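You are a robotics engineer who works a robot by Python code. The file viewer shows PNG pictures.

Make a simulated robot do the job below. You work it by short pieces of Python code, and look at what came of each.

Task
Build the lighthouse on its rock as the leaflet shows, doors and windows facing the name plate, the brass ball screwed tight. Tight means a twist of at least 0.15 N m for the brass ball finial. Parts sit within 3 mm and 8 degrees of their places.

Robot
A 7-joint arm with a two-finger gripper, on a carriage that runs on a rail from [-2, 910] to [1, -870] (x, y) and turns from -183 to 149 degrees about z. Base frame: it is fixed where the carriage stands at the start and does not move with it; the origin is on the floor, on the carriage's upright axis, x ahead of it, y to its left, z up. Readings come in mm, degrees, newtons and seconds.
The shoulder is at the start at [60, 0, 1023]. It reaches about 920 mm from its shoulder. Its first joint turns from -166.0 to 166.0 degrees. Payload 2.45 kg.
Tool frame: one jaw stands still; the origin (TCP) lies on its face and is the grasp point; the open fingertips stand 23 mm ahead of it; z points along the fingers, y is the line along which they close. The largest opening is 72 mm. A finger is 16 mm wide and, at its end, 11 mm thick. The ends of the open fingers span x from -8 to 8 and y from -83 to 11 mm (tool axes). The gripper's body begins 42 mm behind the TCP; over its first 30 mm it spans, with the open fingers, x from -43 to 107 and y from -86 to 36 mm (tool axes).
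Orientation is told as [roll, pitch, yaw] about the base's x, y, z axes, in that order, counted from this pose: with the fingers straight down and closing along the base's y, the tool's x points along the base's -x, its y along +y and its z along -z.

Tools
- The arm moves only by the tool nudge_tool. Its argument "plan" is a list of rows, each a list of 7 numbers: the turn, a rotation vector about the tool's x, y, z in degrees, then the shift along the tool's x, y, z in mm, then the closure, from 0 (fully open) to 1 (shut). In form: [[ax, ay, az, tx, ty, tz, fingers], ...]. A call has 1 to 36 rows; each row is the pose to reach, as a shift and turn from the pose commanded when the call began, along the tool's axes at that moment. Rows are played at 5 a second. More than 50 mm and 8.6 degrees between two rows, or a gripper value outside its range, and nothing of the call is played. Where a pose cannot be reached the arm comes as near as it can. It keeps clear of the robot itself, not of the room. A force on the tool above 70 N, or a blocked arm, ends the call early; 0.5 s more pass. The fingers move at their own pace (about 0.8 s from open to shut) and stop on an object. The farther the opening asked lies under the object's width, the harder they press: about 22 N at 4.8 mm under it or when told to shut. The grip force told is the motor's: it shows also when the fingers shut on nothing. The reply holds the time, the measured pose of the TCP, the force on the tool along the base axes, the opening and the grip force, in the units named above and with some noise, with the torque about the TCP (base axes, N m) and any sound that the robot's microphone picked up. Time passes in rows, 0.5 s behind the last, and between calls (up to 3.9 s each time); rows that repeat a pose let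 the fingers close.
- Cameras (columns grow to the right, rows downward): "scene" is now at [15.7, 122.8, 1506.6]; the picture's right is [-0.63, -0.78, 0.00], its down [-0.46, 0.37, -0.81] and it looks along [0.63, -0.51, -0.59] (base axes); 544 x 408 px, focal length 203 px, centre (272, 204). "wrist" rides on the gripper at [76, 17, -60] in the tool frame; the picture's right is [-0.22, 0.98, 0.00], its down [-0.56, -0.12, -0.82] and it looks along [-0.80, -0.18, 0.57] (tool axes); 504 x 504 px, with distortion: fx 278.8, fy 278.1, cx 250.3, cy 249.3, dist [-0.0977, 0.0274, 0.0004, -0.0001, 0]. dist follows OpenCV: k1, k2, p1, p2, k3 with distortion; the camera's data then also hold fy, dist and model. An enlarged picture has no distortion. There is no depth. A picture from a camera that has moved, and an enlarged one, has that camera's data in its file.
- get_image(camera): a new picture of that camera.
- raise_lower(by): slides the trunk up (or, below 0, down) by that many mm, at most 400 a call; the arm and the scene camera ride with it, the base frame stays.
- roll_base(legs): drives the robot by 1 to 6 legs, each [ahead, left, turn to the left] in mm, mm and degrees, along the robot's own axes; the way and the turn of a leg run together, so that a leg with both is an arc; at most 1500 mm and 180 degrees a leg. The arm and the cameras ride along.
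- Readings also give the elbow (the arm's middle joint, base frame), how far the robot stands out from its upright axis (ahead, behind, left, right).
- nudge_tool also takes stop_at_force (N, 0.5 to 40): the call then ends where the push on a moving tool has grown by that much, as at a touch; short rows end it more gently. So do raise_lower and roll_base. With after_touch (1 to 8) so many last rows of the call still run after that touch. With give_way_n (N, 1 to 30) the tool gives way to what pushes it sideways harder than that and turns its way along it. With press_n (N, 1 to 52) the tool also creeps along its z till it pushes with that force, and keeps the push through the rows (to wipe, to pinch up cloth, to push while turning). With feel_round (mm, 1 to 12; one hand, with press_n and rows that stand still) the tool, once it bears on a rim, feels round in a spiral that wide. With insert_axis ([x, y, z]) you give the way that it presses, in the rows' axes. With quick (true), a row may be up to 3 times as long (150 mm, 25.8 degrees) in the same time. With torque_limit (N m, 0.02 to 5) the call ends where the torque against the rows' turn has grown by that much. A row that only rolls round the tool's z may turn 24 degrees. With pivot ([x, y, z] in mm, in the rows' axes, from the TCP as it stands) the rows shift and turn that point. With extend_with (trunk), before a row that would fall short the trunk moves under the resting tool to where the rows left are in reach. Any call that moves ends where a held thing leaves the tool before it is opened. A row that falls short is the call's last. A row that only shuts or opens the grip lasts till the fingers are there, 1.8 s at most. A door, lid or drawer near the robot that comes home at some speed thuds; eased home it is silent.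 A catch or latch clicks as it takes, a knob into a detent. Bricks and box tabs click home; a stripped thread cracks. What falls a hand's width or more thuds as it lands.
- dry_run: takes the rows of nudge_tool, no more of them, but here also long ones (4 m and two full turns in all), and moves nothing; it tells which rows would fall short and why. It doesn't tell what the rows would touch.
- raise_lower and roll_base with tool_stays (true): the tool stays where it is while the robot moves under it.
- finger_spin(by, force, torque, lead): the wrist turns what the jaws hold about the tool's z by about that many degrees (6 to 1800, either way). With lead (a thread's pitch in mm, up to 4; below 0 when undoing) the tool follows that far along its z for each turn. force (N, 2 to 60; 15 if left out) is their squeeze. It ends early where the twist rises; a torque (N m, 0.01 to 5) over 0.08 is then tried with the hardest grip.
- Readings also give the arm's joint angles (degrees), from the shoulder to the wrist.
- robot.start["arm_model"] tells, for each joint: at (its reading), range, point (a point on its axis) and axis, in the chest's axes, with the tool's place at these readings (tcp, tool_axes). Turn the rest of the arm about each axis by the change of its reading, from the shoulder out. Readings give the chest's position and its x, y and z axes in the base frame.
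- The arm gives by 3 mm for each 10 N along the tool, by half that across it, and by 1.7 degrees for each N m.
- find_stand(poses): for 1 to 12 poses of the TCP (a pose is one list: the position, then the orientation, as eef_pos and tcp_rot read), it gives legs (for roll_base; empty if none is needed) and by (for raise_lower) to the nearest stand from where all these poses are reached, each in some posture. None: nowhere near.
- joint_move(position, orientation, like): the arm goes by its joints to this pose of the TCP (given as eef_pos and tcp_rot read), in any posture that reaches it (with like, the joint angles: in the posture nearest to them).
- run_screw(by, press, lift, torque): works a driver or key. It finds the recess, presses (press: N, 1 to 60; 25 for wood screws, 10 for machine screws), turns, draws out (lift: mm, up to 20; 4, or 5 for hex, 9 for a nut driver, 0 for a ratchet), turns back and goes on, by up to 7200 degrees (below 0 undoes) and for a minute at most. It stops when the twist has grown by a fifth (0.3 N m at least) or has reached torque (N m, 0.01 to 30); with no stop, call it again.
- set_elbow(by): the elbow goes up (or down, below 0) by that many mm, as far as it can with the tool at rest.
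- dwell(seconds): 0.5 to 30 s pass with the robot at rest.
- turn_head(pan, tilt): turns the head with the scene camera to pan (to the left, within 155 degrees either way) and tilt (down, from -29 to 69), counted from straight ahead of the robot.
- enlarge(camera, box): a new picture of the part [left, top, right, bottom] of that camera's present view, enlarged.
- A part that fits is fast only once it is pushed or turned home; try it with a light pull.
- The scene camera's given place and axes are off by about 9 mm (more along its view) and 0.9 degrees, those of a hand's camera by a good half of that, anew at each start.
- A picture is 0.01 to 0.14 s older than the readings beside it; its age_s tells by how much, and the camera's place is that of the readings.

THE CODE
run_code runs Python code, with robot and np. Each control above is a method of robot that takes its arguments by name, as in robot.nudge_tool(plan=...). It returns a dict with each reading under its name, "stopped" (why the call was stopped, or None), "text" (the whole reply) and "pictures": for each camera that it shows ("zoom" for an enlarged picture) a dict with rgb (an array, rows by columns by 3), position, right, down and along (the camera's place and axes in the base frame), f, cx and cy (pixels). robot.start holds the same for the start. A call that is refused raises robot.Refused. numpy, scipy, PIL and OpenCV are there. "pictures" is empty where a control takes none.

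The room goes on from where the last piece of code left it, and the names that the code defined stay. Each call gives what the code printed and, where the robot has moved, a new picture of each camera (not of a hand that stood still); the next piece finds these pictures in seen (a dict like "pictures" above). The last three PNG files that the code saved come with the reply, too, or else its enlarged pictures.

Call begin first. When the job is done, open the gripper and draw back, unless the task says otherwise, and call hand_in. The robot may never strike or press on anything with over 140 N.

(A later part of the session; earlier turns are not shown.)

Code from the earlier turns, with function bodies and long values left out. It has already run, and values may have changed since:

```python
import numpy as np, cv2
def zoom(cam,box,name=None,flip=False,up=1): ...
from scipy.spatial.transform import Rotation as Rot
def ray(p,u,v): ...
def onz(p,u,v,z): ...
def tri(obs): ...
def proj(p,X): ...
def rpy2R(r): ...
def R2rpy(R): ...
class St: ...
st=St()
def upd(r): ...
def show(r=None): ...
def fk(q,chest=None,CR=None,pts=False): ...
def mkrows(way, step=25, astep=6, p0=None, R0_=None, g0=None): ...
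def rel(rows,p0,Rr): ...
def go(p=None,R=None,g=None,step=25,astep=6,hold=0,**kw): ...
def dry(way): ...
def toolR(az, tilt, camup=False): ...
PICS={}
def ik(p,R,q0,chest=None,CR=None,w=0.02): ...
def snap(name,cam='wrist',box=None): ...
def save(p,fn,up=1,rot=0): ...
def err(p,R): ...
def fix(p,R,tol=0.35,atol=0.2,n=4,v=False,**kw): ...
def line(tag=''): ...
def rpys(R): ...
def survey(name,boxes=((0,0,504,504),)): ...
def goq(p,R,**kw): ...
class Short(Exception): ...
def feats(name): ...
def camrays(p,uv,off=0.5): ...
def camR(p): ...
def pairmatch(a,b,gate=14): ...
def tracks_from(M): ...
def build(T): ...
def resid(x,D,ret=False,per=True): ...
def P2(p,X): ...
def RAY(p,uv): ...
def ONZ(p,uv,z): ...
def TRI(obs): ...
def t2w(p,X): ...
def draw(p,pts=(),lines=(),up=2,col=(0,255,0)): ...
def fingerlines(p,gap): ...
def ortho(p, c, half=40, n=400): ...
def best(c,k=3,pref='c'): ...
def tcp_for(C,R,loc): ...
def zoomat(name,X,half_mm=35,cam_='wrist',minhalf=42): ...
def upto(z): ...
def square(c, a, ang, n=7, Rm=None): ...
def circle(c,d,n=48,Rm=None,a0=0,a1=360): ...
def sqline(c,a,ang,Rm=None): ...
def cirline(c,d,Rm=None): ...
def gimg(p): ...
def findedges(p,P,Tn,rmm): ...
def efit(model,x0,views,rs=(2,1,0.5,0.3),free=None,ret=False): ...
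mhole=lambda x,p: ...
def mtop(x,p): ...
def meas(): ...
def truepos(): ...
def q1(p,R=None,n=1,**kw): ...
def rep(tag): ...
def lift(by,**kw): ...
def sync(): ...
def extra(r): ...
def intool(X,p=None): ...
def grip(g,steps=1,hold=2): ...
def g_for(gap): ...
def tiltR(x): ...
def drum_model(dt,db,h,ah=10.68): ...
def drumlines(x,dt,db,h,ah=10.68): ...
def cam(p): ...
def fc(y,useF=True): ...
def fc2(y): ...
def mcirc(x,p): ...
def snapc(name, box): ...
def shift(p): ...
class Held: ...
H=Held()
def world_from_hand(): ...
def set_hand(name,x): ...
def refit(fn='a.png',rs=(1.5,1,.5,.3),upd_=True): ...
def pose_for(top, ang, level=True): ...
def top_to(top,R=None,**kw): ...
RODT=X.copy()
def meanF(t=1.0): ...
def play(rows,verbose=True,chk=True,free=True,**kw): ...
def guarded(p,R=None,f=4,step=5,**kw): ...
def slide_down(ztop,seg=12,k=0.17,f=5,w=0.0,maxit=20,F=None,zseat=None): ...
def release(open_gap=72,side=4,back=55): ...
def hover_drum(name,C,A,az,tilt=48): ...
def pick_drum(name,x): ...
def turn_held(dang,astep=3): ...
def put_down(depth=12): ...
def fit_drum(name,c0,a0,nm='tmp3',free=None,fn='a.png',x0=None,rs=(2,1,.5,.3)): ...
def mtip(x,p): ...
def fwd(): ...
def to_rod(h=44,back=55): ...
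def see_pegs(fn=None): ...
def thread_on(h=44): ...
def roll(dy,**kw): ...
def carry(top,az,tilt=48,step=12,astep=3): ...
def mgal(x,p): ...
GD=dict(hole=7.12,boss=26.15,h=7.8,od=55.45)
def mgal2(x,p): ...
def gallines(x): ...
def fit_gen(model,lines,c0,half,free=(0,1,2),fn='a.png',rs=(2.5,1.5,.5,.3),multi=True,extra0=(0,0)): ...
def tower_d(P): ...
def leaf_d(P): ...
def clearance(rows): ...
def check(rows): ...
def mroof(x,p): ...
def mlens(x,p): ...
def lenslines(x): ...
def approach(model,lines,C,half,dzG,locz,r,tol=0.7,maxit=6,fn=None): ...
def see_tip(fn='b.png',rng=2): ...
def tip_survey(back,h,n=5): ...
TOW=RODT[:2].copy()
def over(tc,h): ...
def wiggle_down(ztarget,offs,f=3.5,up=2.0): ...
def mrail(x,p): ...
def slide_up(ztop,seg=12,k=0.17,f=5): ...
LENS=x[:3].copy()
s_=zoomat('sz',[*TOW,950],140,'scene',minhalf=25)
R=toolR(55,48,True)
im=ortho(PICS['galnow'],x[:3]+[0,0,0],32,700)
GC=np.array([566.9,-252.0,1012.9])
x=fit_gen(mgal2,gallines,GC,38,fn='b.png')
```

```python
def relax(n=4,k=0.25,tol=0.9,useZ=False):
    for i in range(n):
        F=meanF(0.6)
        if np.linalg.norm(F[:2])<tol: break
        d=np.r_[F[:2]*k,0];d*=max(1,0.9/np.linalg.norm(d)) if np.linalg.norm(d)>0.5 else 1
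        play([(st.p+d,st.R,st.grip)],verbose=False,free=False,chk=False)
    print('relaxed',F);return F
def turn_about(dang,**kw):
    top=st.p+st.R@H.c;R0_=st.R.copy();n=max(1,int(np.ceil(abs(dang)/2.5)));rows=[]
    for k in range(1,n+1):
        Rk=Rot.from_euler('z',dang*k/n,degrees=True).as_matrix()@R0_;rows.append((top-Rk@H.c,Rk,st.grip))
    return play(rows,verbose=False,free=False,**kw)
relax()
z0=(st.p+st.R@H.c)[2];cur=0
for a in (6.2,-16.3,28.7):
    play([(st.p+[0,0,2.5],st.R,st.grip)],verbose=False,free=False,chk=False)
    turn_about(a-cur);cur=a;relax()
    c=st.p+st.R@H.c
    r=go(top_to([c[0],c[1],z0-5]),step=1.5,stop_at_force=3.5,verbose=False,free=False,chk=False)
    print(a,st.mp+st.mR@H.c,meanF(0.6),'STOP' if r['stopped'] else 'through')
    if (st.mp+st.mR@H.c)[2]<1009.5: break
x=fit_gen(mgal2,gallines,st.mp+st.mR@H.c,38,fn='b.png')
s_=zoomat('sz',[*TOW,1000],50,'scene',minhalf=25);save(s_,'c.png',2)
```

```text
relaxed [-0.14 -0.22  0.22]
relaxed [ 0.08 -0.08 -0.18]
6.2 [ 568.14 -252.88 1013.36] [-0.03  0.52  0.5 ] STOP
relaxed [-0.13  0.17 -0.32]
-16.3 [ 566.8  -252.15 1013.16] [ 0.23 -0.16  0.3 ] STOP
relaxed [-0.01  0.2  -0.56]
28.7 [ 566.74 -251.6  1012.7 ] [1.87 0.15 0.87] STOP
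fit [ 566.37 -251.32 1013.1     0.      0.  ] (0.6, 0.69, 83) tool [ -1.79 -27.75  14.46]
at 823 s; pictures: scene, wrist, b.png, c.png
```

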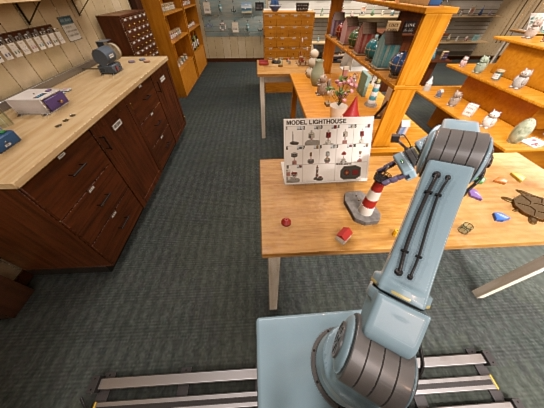

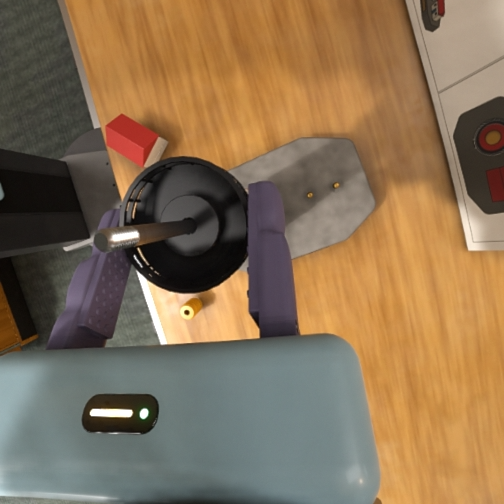

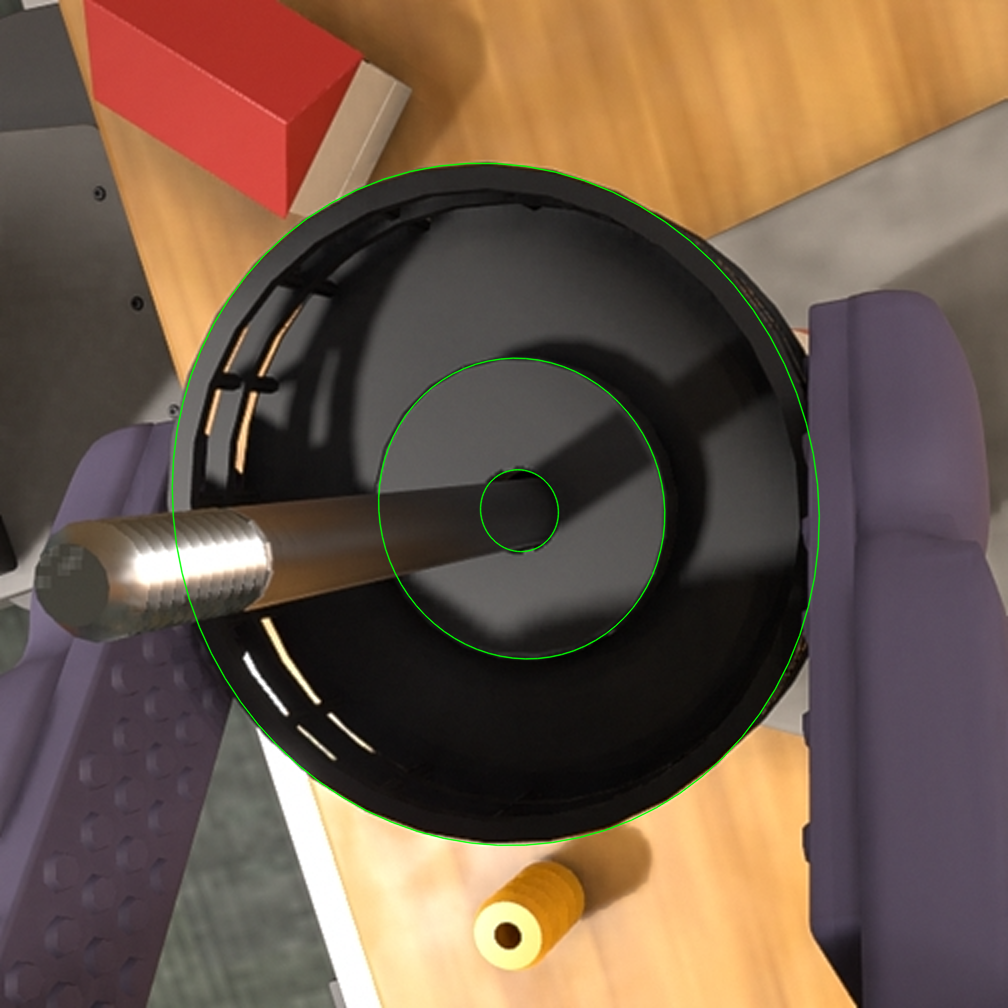

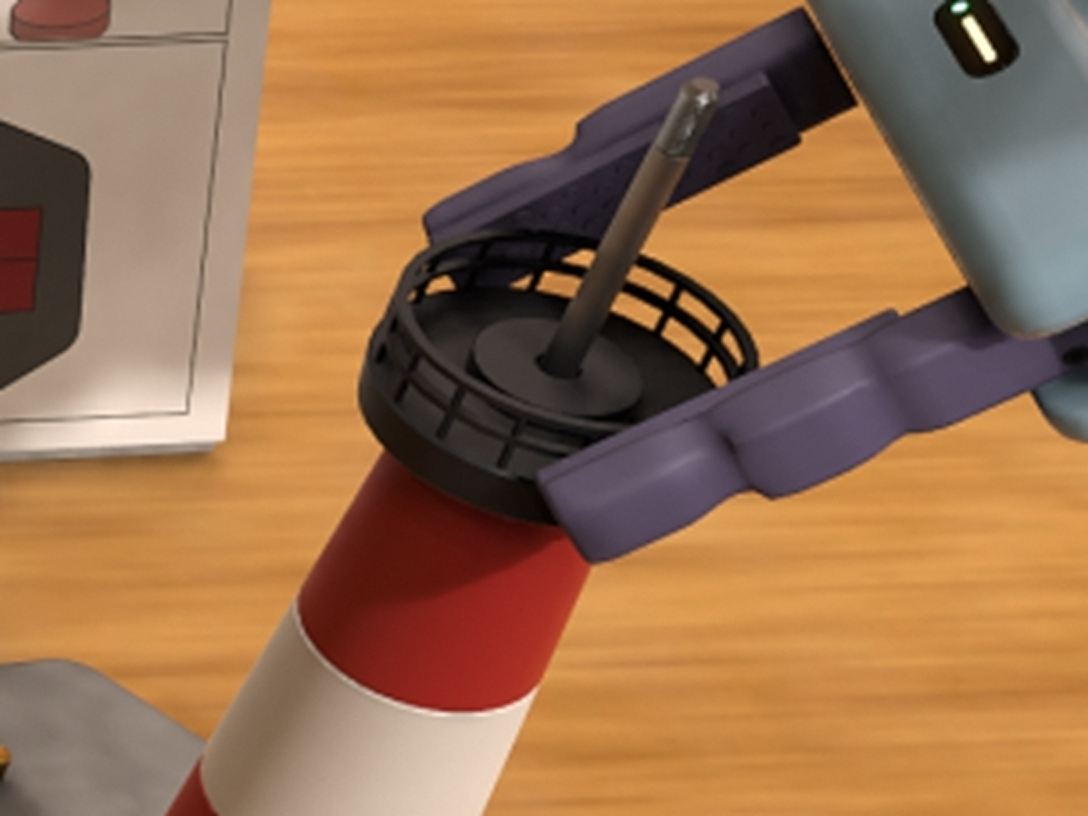

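```python
a=-39.2
play([(st.p+[0,0,2.5],st.R,st.grip)],verbose=False,free=False,chk=False)
for b in (6,-16,a):
    turn_about(b-cur);cur=b;relax()
c=st.p+st.R@H.c
r=go(top_to([c[0],c[1],z0-9]),step=1.5,stop_at_force=3.5,verbose=False,free=False,chk=False)
print(a,st.mp+st.mR@H.c,meanF(0.6),'STOP' if r['stopped'] else 'through');show()
x=fit_gen(mgal2,gallines,st.mp+st.mR@H.c,38,fn='b.png')
s_=zoomat('sz',[*TOW,1000],50,'scene',minhalf=25);save(s_,'c.png',2)
```

```text
relaxed [ 0.09 -0.01  0.  ]
relaxed [ 0.39 -0.05 -0.22]
relaxed [-0.01 -0.14 -0.32]
-39.2 [ 566.13 -252.67 1012.49] [ 0.28 -0.19  0.58] STOP
t 838.0 pos [564.5, -282.0, 1023.5] rot [-0.1, 48.2, -164.3] F [-0.5, -0.1, 0.8] M [-0.01, -0.05, 0.02] gap 55.7 gf 10.5 stopped None
   q [15.9, 34.4, -34.8, 106.8, 70.4, 65.5, 42.3] elbow [300.5, -94.7, 1342.8]
fit [ 566.17 -252.81 1012.81    0.      0.  ] (0.51, 0.69, 85) tool [ -1.64 -27.63  14.26]
at 838 s; pictures: scene, wrist, b.png, c.png
```

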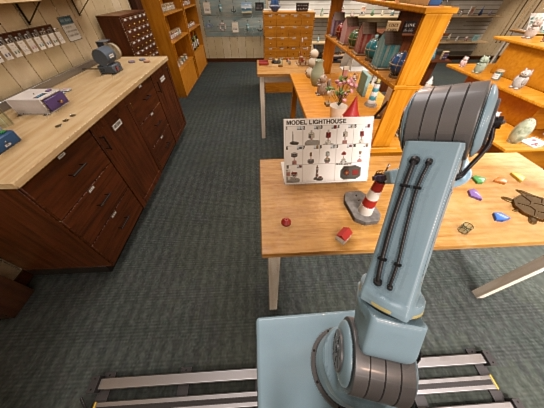

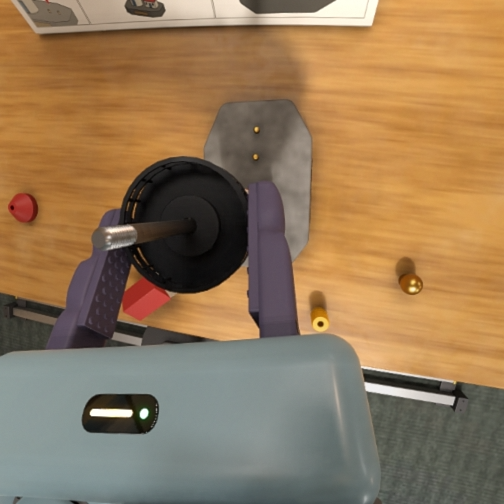

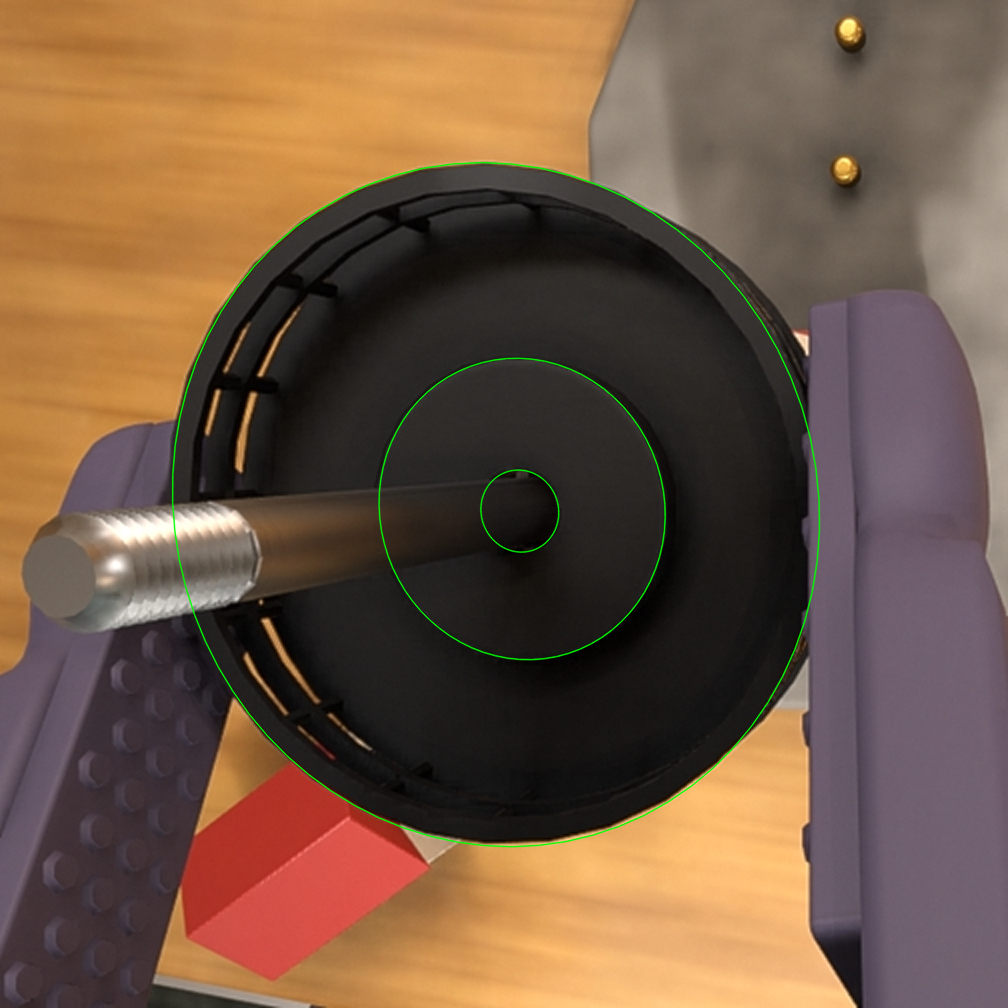

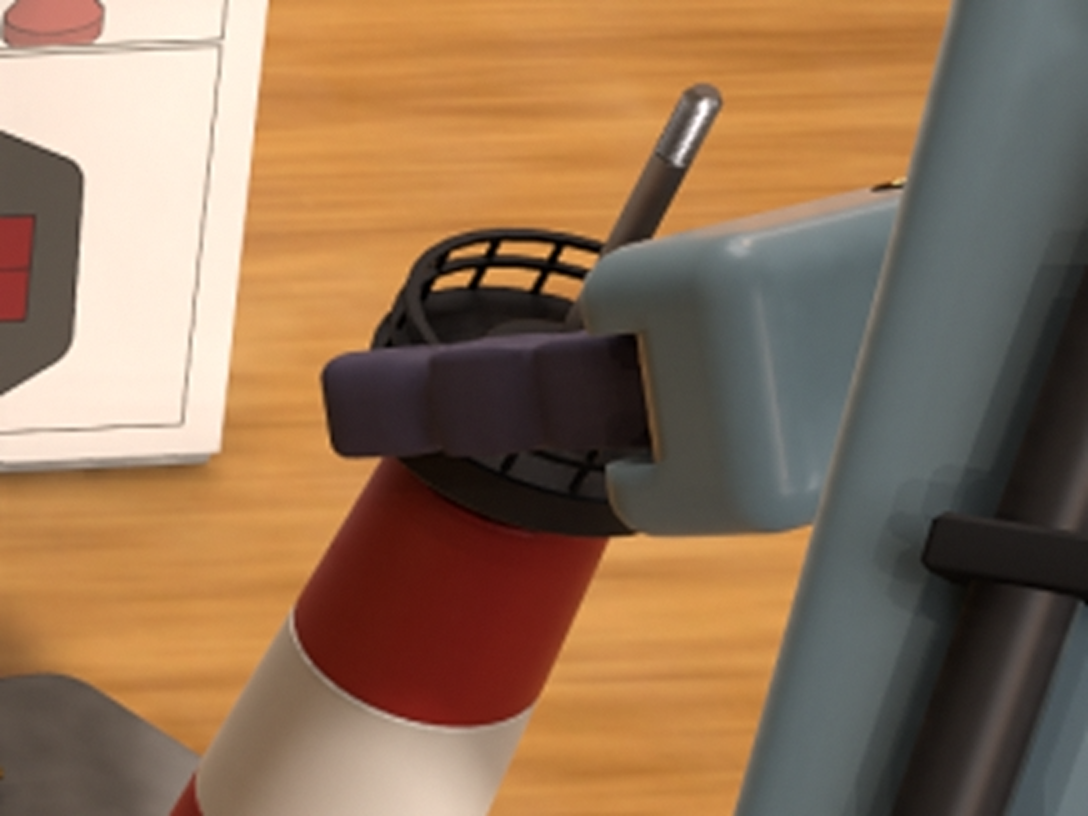

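```python
play([(st.p+[0,0,4],st.R,st.grip)],verbose=False,free=False,chk=False)
grip(g_for(50),hold=3)
slide_up(1098)
turn_held(6.2-cur);cur=6.2
goq(top_to([*(RODT-fwd()*52)[:2],1098]),st.R,step=12)
x=fit_gen(mgal2,gallines,st.mp+st.mR@H.c,38,fn='b.png');XG=x.copy()
p=zoomat('gh',x[:3],5,minhalf=20);save(p,'a.png',2);see_pegs();show()
```

```text
grip 0.3055555555555556 gap 55.2 gf 21.3 F [0.3, -0.5, -0.9] mean force: [0.17, 0.0, -0.52]
up [ 567.65 -252.46 1028.61] [-0.47 -0.43 -0.14] 55.2 
up [ 567.43 -253.07 1040.29] [-0.32  0.41 -0.43] 55.2 
up [ 566.82 -252.08 1051.56] [-0.08  0.09 -0.14] 55.2 
up [ 567.32 -251.96 1063.81] [-0.11  0.36 -0.6 ] 55.2 
up [ 566.46 -251.67 1077.48] [ 0.03  0.09 -0.25] 55.2 
up [ 566.66 -252.47 1089.98] [-0.31  0.17 -0.7 ] 55.2 
up [ 567.74 -253.25 1097.92] [ 0.29  0.35 -0.15] 55.2 
fit [ 539.9  -296.5  1097.83    0.      0.  ] (0.71, 0.7, 88) tool [ -1.55 -27.52  14.18]
pegs [ 630.06 -246.27  826.5   658.09 -243.84  826.5 ] 28.133391537792534 4.959517106538039
t 858.0 pos [559.4, -318.1, 1108.5] rot [0.1, 48.0, -118.8] F [0.3, -0.1, -0.9] M [0.03, -0.01, 0.01] gap 55.2 gf 21.4 stopped None
   q [36.4, 41.3, -17.6, 70.4, 17.6, 113.9, 21.9] elbow [294.9, -187.2, 1306.4]
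at 858 s; pictures: scene, wrist, b.png, a.png
```

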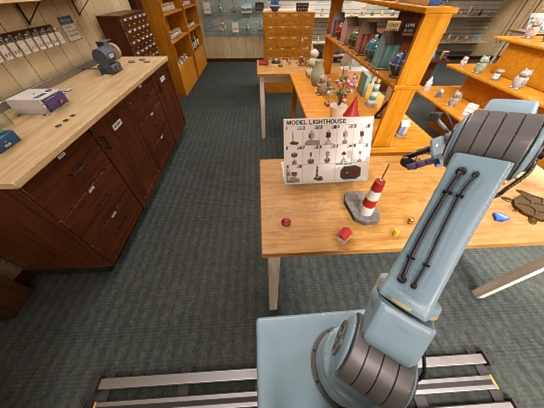

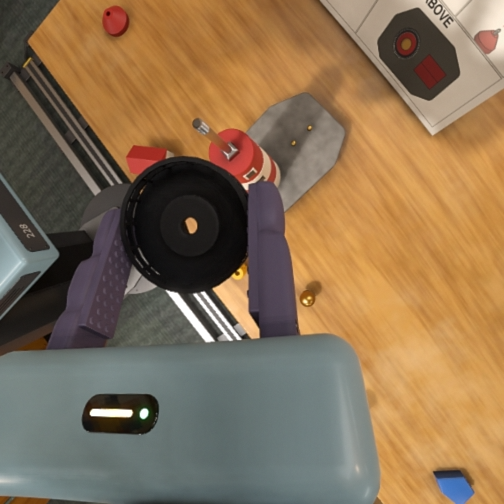

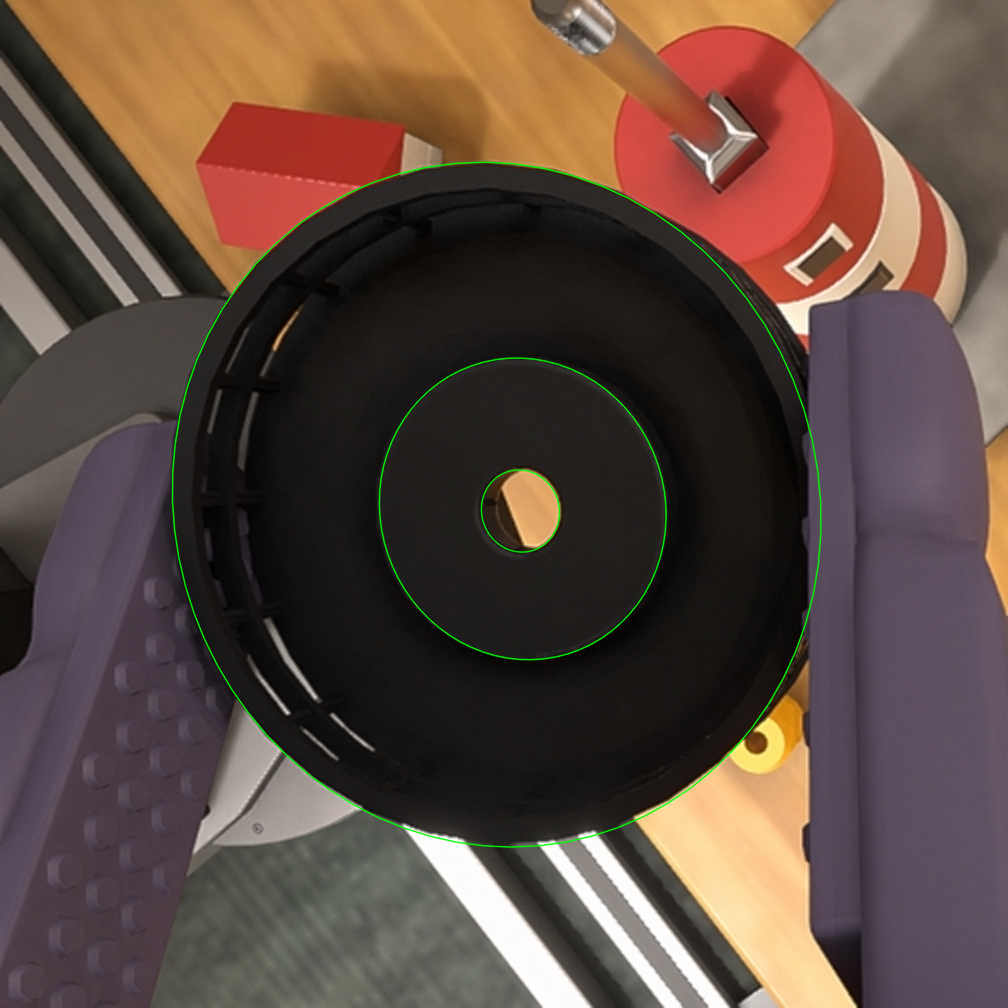

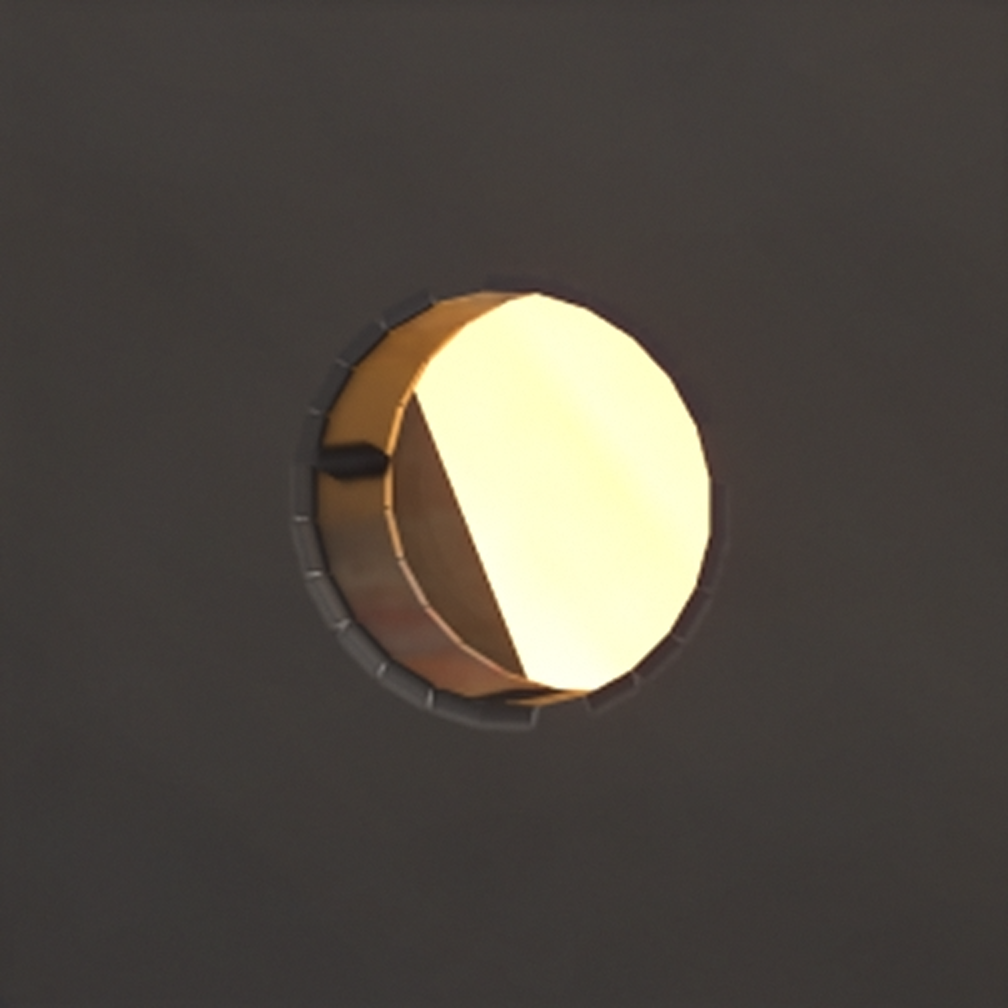

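```python
c=XG[:3]
Q=ONZ(p,np.array([(415,393),(526,677)])/2,c[2]-13);d=Q[1]-Q[0];a=np.degrees(np.arctan2(d[1],d[0]));n=np.array([-d[1],d[0]])/np.linalg.norm(d[:2])
print(a,a%90,(Q[0]-c)[:2]@n)
SOCK=a%90
pz=zoomat('sq',[*TOW,995],24);save(pz,'a.png',2)
im=ortho(pz,np.array([*TOW,993.]),25,900);save(im,'b.png')
```

```text
-107.05223592258235 72.94776407741765 -6.019766952505309
at 858 s; pictures: a.png, b.png
```

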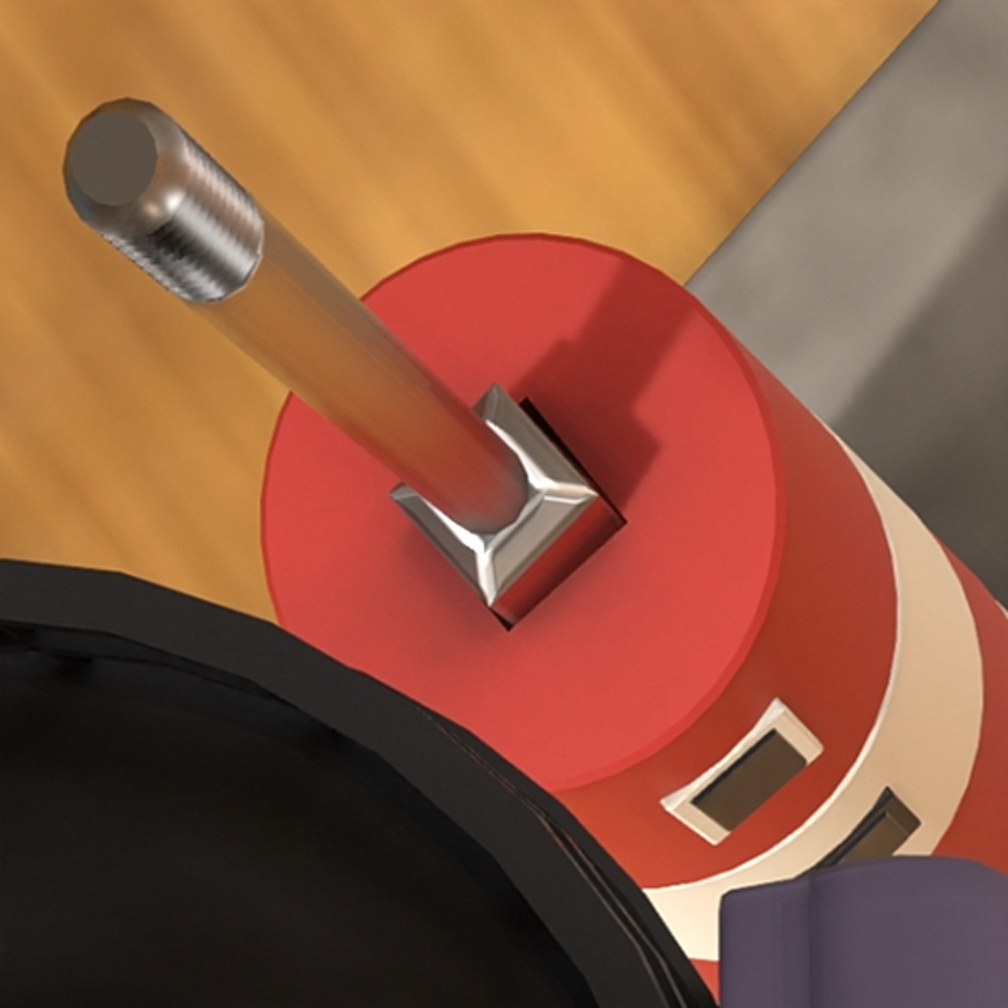

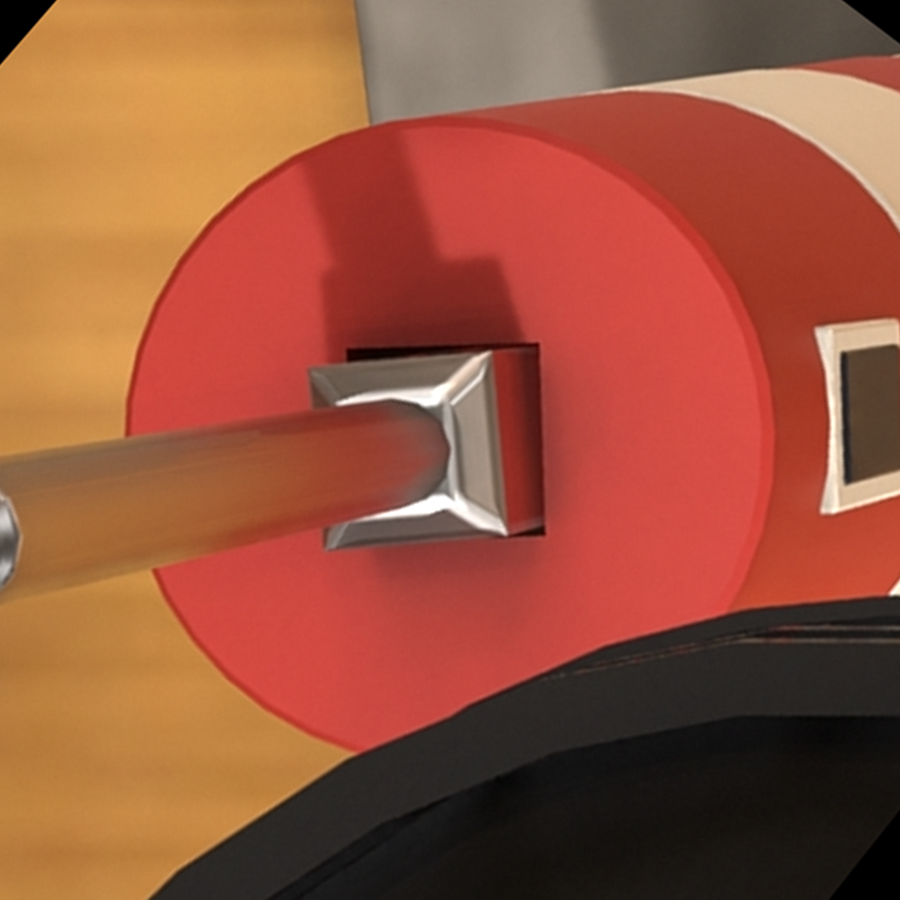

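```python
p=zoomat('tmp3',XG[:3],38)
def mgal3(x,p):
    Rm=Rot.from_rotvec(np.radians([x[3],x[4],0])).as_matrix()
    c=np.array(x[:3]);a=circle(c,GD['hole'],n=24,Rm=Rm);b=circle(c,GD['boss'],n=48,Rm=Rm);d=circle(c+Rm[:,2]*GD['h'],GD['od'],n=96,Rm=Rm)
    return np.r_[a[0],b[0],d[0]],np.r_[a[1],b[1],d[1]]
for t0 in ([0,0],[2,0],[-2,0],[0,2],[0,-2]):
    x,q=efit(mgal3,[*XG[:3],*t0],[p],rs=(1,.5,.3,.2));print(x,q,intool(x[:3]),'tilt in tool',np.r_[x[3:5],0]@st.mR)
im=draw(p,lines=gallines(x));save((255*(im/255.)**0.55).astype(np.uint8),'a.png')
```

```text
[ 539.6  -296.22 1096.79    0.94    3.19] (0.44, 0.86, 166) [ -2.25 -27.91  14.94] tilt in tool [ 2.17 -0.72  2.41]
[ 539.6  -296.22 1096.79    0.95    3.21] (0.46, 0.86, 166) [ -2.26 -27.91  14.94] tilt in tool [ 2.19 -0.72  2.43]
[ 539.61 -296.23 1096.8     0.91    3.18] (0.45, 0.86, 166) [ -2.25 -27.91  14.93] tilt in tool [ 2.16 -0.74  2.4 ]
[ 539.6  -296.23 1096.81    0.88    3.14] (0.46, 0.87, 167) [ -2.24 -27.91  14.93] tilt in tool [ 2.12 -0.74  2.36]
[ 539.6  -296.22 1096.8     0.96    3.11] (0.44, 0.83, 166) [ -2.25 -27.91  14.94] tilt in tool [ 2.13 -0.66  2.37]
at 858 s; pictures: a.png
```

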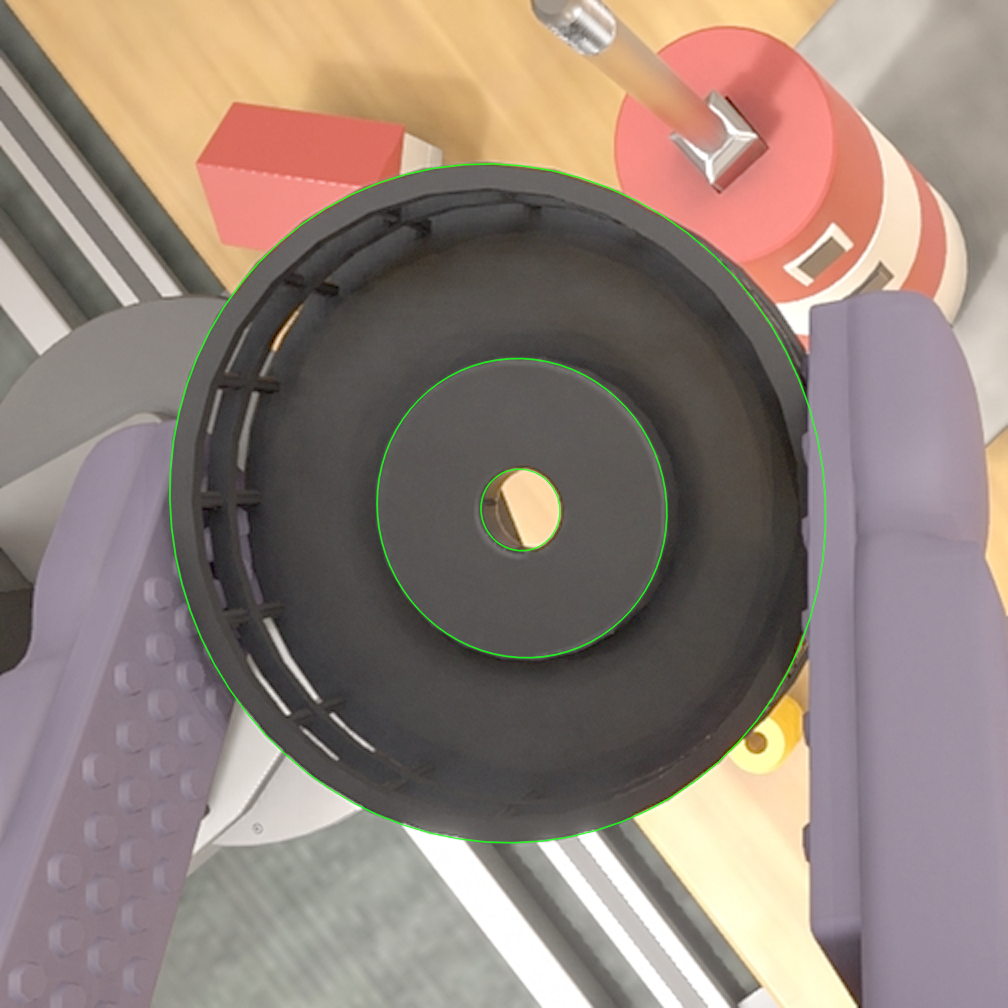

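```python
import inspect
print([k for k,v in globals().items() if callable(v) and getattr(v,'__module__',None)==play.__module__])
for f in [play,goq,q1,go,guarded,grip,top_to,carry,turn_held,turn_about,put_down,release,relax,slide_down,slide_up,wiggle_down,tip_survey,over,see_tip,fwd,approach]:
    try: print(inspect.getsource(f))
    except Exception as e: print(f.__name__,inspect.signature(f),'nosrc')
show()
print(st.p,R2rpy(st.R),H.c)
```

```text
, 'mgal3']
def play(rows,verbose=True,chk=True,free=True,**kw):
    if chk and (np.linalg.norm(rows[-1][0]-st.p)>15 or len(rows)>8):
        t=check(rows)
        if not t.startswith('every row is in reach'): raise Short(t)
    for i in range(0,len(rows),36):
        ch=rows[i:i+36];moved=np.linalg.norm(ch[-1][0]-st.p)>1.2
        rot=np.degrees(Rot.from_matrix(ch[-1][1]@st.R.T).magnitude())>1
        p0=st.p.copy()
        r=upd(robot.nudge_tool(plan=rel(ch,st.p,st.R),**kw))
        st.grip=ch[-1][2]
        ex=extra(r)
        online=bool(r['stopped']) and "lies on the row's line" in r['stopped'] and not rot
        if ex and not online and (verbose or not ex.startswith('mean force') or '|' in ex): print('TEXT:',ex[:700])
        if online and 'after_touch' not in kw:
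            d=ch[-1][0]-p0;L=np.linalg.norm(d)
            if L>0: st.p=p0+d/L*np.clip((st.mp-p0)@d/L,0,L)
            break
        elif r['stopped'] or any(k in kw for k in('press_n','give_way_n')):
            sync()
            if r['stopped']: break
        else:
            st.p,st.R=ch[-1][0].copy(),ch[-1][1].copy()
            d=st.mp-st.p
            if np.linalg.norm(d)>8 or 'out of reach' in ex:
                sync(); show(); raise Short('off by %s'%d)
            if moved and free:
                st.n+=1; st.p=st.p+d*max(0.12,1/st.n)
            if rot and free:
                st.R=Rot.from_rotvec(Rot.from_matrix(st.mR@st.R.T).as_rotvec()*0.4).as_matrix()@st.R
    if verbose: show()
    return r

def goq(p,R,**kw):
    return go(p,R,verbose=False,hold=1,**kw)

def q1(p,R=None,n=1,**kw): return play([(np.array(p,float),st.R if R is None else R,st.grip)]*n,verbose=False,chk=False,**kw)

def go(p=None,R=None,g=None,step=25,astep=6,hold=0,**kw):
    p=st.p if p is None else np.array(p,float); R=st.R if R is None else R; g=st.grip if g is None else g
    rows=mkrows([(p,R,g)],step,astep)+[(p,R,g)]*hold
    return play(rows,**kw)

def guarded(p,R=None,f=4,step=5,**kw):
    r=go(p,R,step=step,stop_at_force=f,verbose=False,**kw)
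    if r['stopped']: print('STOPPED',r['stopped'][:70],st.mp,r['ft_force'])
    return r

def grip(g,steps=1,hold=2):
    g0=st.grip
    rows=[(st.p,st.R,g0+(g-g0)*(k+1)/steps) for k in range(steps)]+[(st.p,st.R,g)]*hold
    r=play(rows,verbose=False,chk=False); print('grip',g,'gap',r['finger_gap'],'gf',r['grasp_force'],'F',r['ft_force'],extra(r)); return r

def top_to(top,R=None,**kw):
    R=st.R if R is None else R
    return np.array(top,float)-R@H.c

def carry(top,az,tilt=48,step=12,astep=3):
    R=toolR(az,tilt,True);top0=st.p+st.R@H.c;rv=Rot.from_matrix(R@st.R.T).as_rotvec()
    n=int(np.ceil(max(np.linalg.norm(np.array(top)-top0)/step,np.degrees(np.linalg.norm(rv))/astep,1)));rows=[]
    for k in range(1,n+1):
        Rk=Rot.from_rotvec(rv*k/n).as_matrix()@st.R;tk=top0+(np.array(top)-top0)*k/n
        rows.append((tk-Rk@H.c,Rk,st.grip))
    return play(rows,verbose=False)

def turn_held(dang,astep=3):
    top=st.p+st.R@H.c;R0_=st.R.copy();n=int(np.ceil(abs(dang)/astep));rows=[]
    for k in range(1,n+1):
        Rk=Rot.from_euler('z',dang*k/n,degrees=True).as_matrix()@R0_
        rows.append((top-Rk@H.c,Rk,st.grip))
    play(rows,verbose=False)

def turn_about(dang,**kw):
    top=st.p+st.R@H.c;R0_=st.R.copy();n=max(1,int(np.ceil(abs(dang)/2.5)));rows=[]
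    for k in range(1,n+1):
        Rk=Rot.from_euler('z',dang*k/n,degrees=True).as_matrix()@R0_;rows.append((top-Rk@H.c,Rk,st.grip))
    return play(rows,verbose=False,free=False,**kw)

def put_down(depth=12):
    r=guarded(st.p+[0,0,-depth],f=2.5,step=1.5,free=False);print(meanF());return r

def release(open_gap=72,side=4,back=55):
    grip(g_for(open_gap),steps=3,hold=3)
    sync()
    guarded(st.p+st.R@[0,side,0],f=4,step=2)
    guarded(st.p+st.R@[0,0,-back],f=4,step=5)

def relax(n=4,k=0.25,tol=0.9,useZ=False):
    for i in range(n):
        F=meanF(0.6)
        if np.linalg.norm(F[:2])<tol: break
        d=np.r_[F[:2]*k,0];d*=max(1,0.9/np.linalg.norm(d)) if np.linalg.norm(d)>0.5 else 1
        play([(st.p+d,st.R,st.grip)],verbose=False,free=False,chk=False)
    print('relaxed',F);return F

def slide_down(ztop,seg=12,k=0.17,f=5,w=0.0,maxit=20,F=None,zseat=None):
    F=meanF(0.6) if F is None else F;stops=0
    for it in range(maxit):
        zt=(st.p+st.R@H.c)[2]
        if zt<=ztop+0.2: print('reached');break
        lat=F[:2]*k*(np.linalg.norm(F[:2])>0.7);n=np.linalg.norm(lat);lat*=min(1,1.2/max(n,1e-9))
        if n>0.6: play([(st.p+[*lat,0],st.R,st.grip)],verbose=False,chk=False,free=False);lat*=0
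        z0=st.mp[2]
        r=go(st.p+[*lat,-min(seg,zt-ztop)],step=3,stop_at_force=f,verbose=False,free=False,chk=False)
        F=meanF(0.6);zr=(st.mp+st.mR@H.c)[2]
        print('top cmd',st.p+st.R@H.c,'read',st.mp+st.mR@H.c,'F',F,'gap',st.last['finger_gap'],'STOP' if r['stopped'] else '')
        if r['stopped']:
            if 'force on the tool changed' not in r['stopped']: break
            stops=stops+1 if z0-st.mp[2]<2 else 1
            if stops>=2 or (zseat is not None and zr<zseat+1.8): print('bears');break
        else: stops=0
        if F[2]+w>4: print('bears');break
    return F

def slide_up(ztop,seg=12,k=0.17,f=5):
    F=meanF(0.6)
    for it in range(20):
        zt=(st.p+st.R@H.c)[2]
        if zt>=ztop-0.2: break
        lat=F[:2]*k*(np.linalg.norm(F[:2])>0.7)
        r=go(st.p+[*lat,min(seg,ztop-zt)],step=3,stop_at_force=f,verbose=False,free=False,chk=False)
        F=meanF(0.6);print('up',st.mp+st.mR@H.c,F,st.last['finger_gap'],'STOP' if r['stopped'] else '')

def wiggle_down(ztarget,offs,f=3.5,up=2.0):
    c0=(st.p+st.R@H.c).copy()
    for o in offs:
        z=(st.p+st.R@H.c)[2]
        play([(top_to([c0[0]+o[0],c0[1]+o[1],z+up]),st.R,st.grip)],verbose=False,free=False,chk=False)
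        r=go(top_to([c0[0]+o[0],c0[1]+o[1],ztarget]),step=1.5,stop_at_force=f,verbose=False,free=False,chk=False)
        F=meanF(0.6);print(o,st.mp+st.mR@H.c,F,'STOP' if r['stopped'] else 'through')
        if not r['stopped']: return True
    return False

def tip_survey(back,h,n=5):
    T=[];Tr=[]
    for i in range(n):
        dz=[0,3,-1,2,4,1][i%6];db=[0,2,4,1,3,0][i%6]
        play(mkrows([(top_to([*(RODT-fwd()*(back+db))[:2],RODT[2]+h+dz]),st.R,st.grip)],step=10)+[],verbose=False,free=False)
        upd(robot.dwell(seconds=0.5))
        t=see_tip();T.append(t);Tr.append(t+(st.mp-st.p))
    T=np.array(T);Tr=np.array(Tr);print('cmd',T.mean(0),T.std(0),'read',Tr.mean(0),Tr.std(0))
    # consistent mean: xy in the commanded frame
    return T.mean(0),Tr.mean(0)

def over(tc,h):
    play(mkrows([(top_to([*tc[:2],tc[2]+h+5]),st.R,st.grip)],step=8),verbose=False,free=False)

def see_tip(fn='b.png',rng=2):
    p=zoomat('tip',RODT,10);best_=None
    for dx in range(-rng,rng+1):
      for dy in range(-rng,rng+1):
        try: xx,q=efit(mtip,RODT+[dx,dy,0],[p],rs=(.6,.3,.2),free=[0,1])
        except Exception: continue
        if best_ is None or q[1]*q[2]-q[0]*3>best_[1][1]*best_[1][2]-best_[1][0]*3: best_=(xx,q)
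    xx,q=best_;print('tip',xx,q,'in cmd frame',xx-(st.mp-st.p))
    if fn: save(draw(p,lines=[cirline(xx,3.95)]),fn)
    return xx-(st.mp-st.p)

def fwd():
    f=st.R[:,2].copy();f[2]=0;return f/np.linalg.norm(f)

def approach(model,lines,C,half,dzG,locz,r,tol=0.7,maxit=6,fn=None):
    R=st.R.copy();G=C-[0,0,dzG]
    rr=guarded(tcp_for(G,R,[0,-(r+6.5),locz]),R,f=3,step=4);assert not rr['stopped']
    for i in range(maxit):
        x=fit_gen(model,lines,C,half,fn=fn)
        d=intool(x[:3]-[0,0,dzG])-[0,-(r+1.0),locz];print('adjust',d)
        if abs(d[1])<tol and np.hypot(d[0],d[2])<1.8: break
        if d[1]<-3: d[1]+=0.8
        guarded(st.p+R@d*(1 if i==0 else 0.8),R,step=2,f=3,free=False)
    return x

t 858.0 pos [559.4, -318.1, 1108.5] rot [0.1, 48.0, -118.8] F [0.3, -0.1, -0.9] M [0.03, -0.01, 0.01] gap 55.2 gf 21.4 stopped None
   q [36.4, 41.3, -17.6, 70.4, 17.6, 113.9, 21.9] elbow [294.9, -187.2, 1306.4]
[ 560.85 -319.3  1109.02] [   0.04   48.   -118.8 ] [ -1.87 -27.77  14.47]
at 858 s; pictures: none, as the robot has not moved
```

```python
p=snap('w','wrist');save(p,'a.png',2)
p=snap('s','scene');save(p,'b.png',2)
```

```text
at 858 s; pictures: a.png, b.png
```

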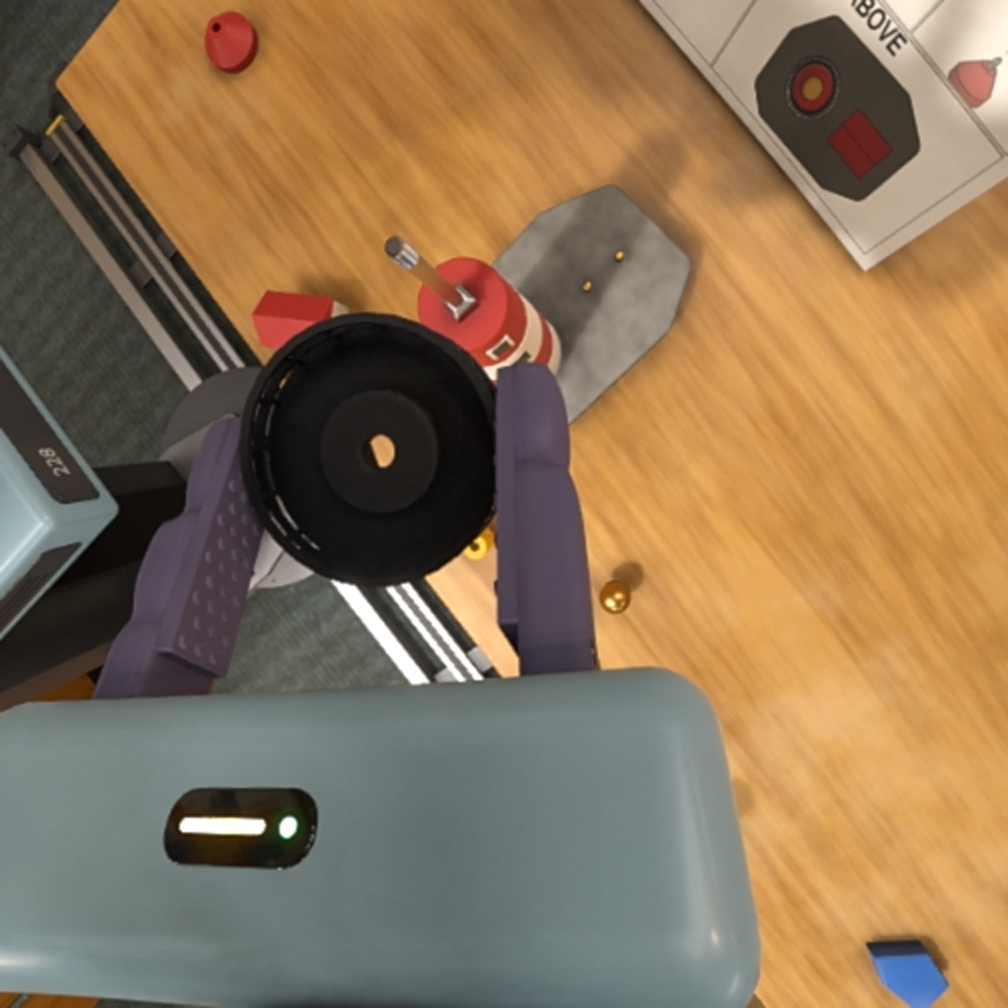

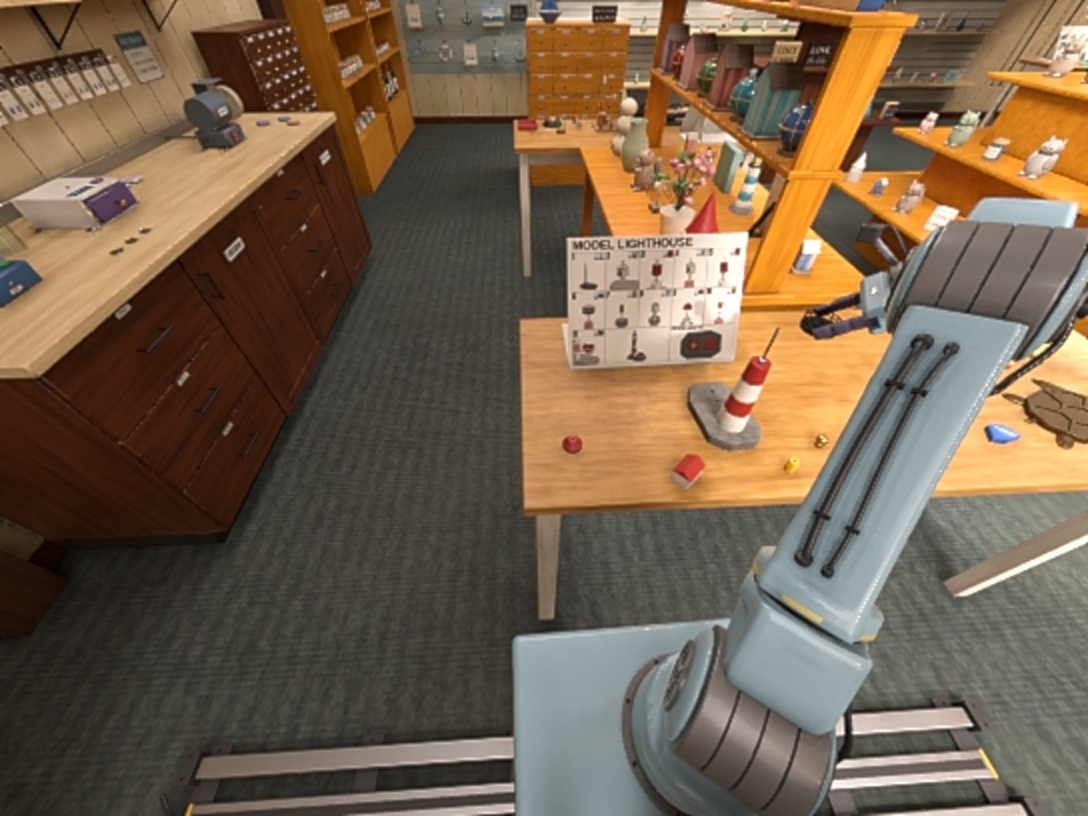

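```python
H.c=np.array([-2.25,-27.9,14.94])
top=st.p+st.R@H.c
Rl=Rot.from_rotvec(np.radians([-0.65,-2.0,0])).as_matrix()@st.R
play([(top-Rl@H.c,Rl,st.grip)],verbose=False,free=False)
turn_held(22)
upd(robot.dwell(seconds=0.5));show()
for i in range(2):
    c0=st.mp+st.mR@H.c
    x=fit_gen(mgal3,gallines,c0,34,free=(0,1,2,3,4),rs=(1,.5,.3),multi=False)
print(st.p+st.R@H.c, fwd())
```

```text
t 861.0 pos [565.7, -311.5, 1111.8] rot [3.3, 48.3, -94.6] F [-0.3, -0.1, -0.3] M [0.01, -0.02, 0.0] gap 55.2 gf 20.9 stopped None
   q [41.2, 48.2, -4.8, 54.9, -6.2, 133.6, 3.7] elbow [310.1, -222.9, 1267.6]
fit [ 539.61 -298.52 1099.05    0.07    1.42] (0.44, 0.83, 161) tool [ -2.31 -27.96  15.  ]
fit [ 539.61 -298.52 1099.06    0.04    1.29] (0.41, 0.87, 163) tool [ -2.3  -27.96  14.99]
[ 540.9  -297.56 1097.53] [0.15 0.99 0.  ]
at 861 s; pictures: scene, wrist, a.png
```

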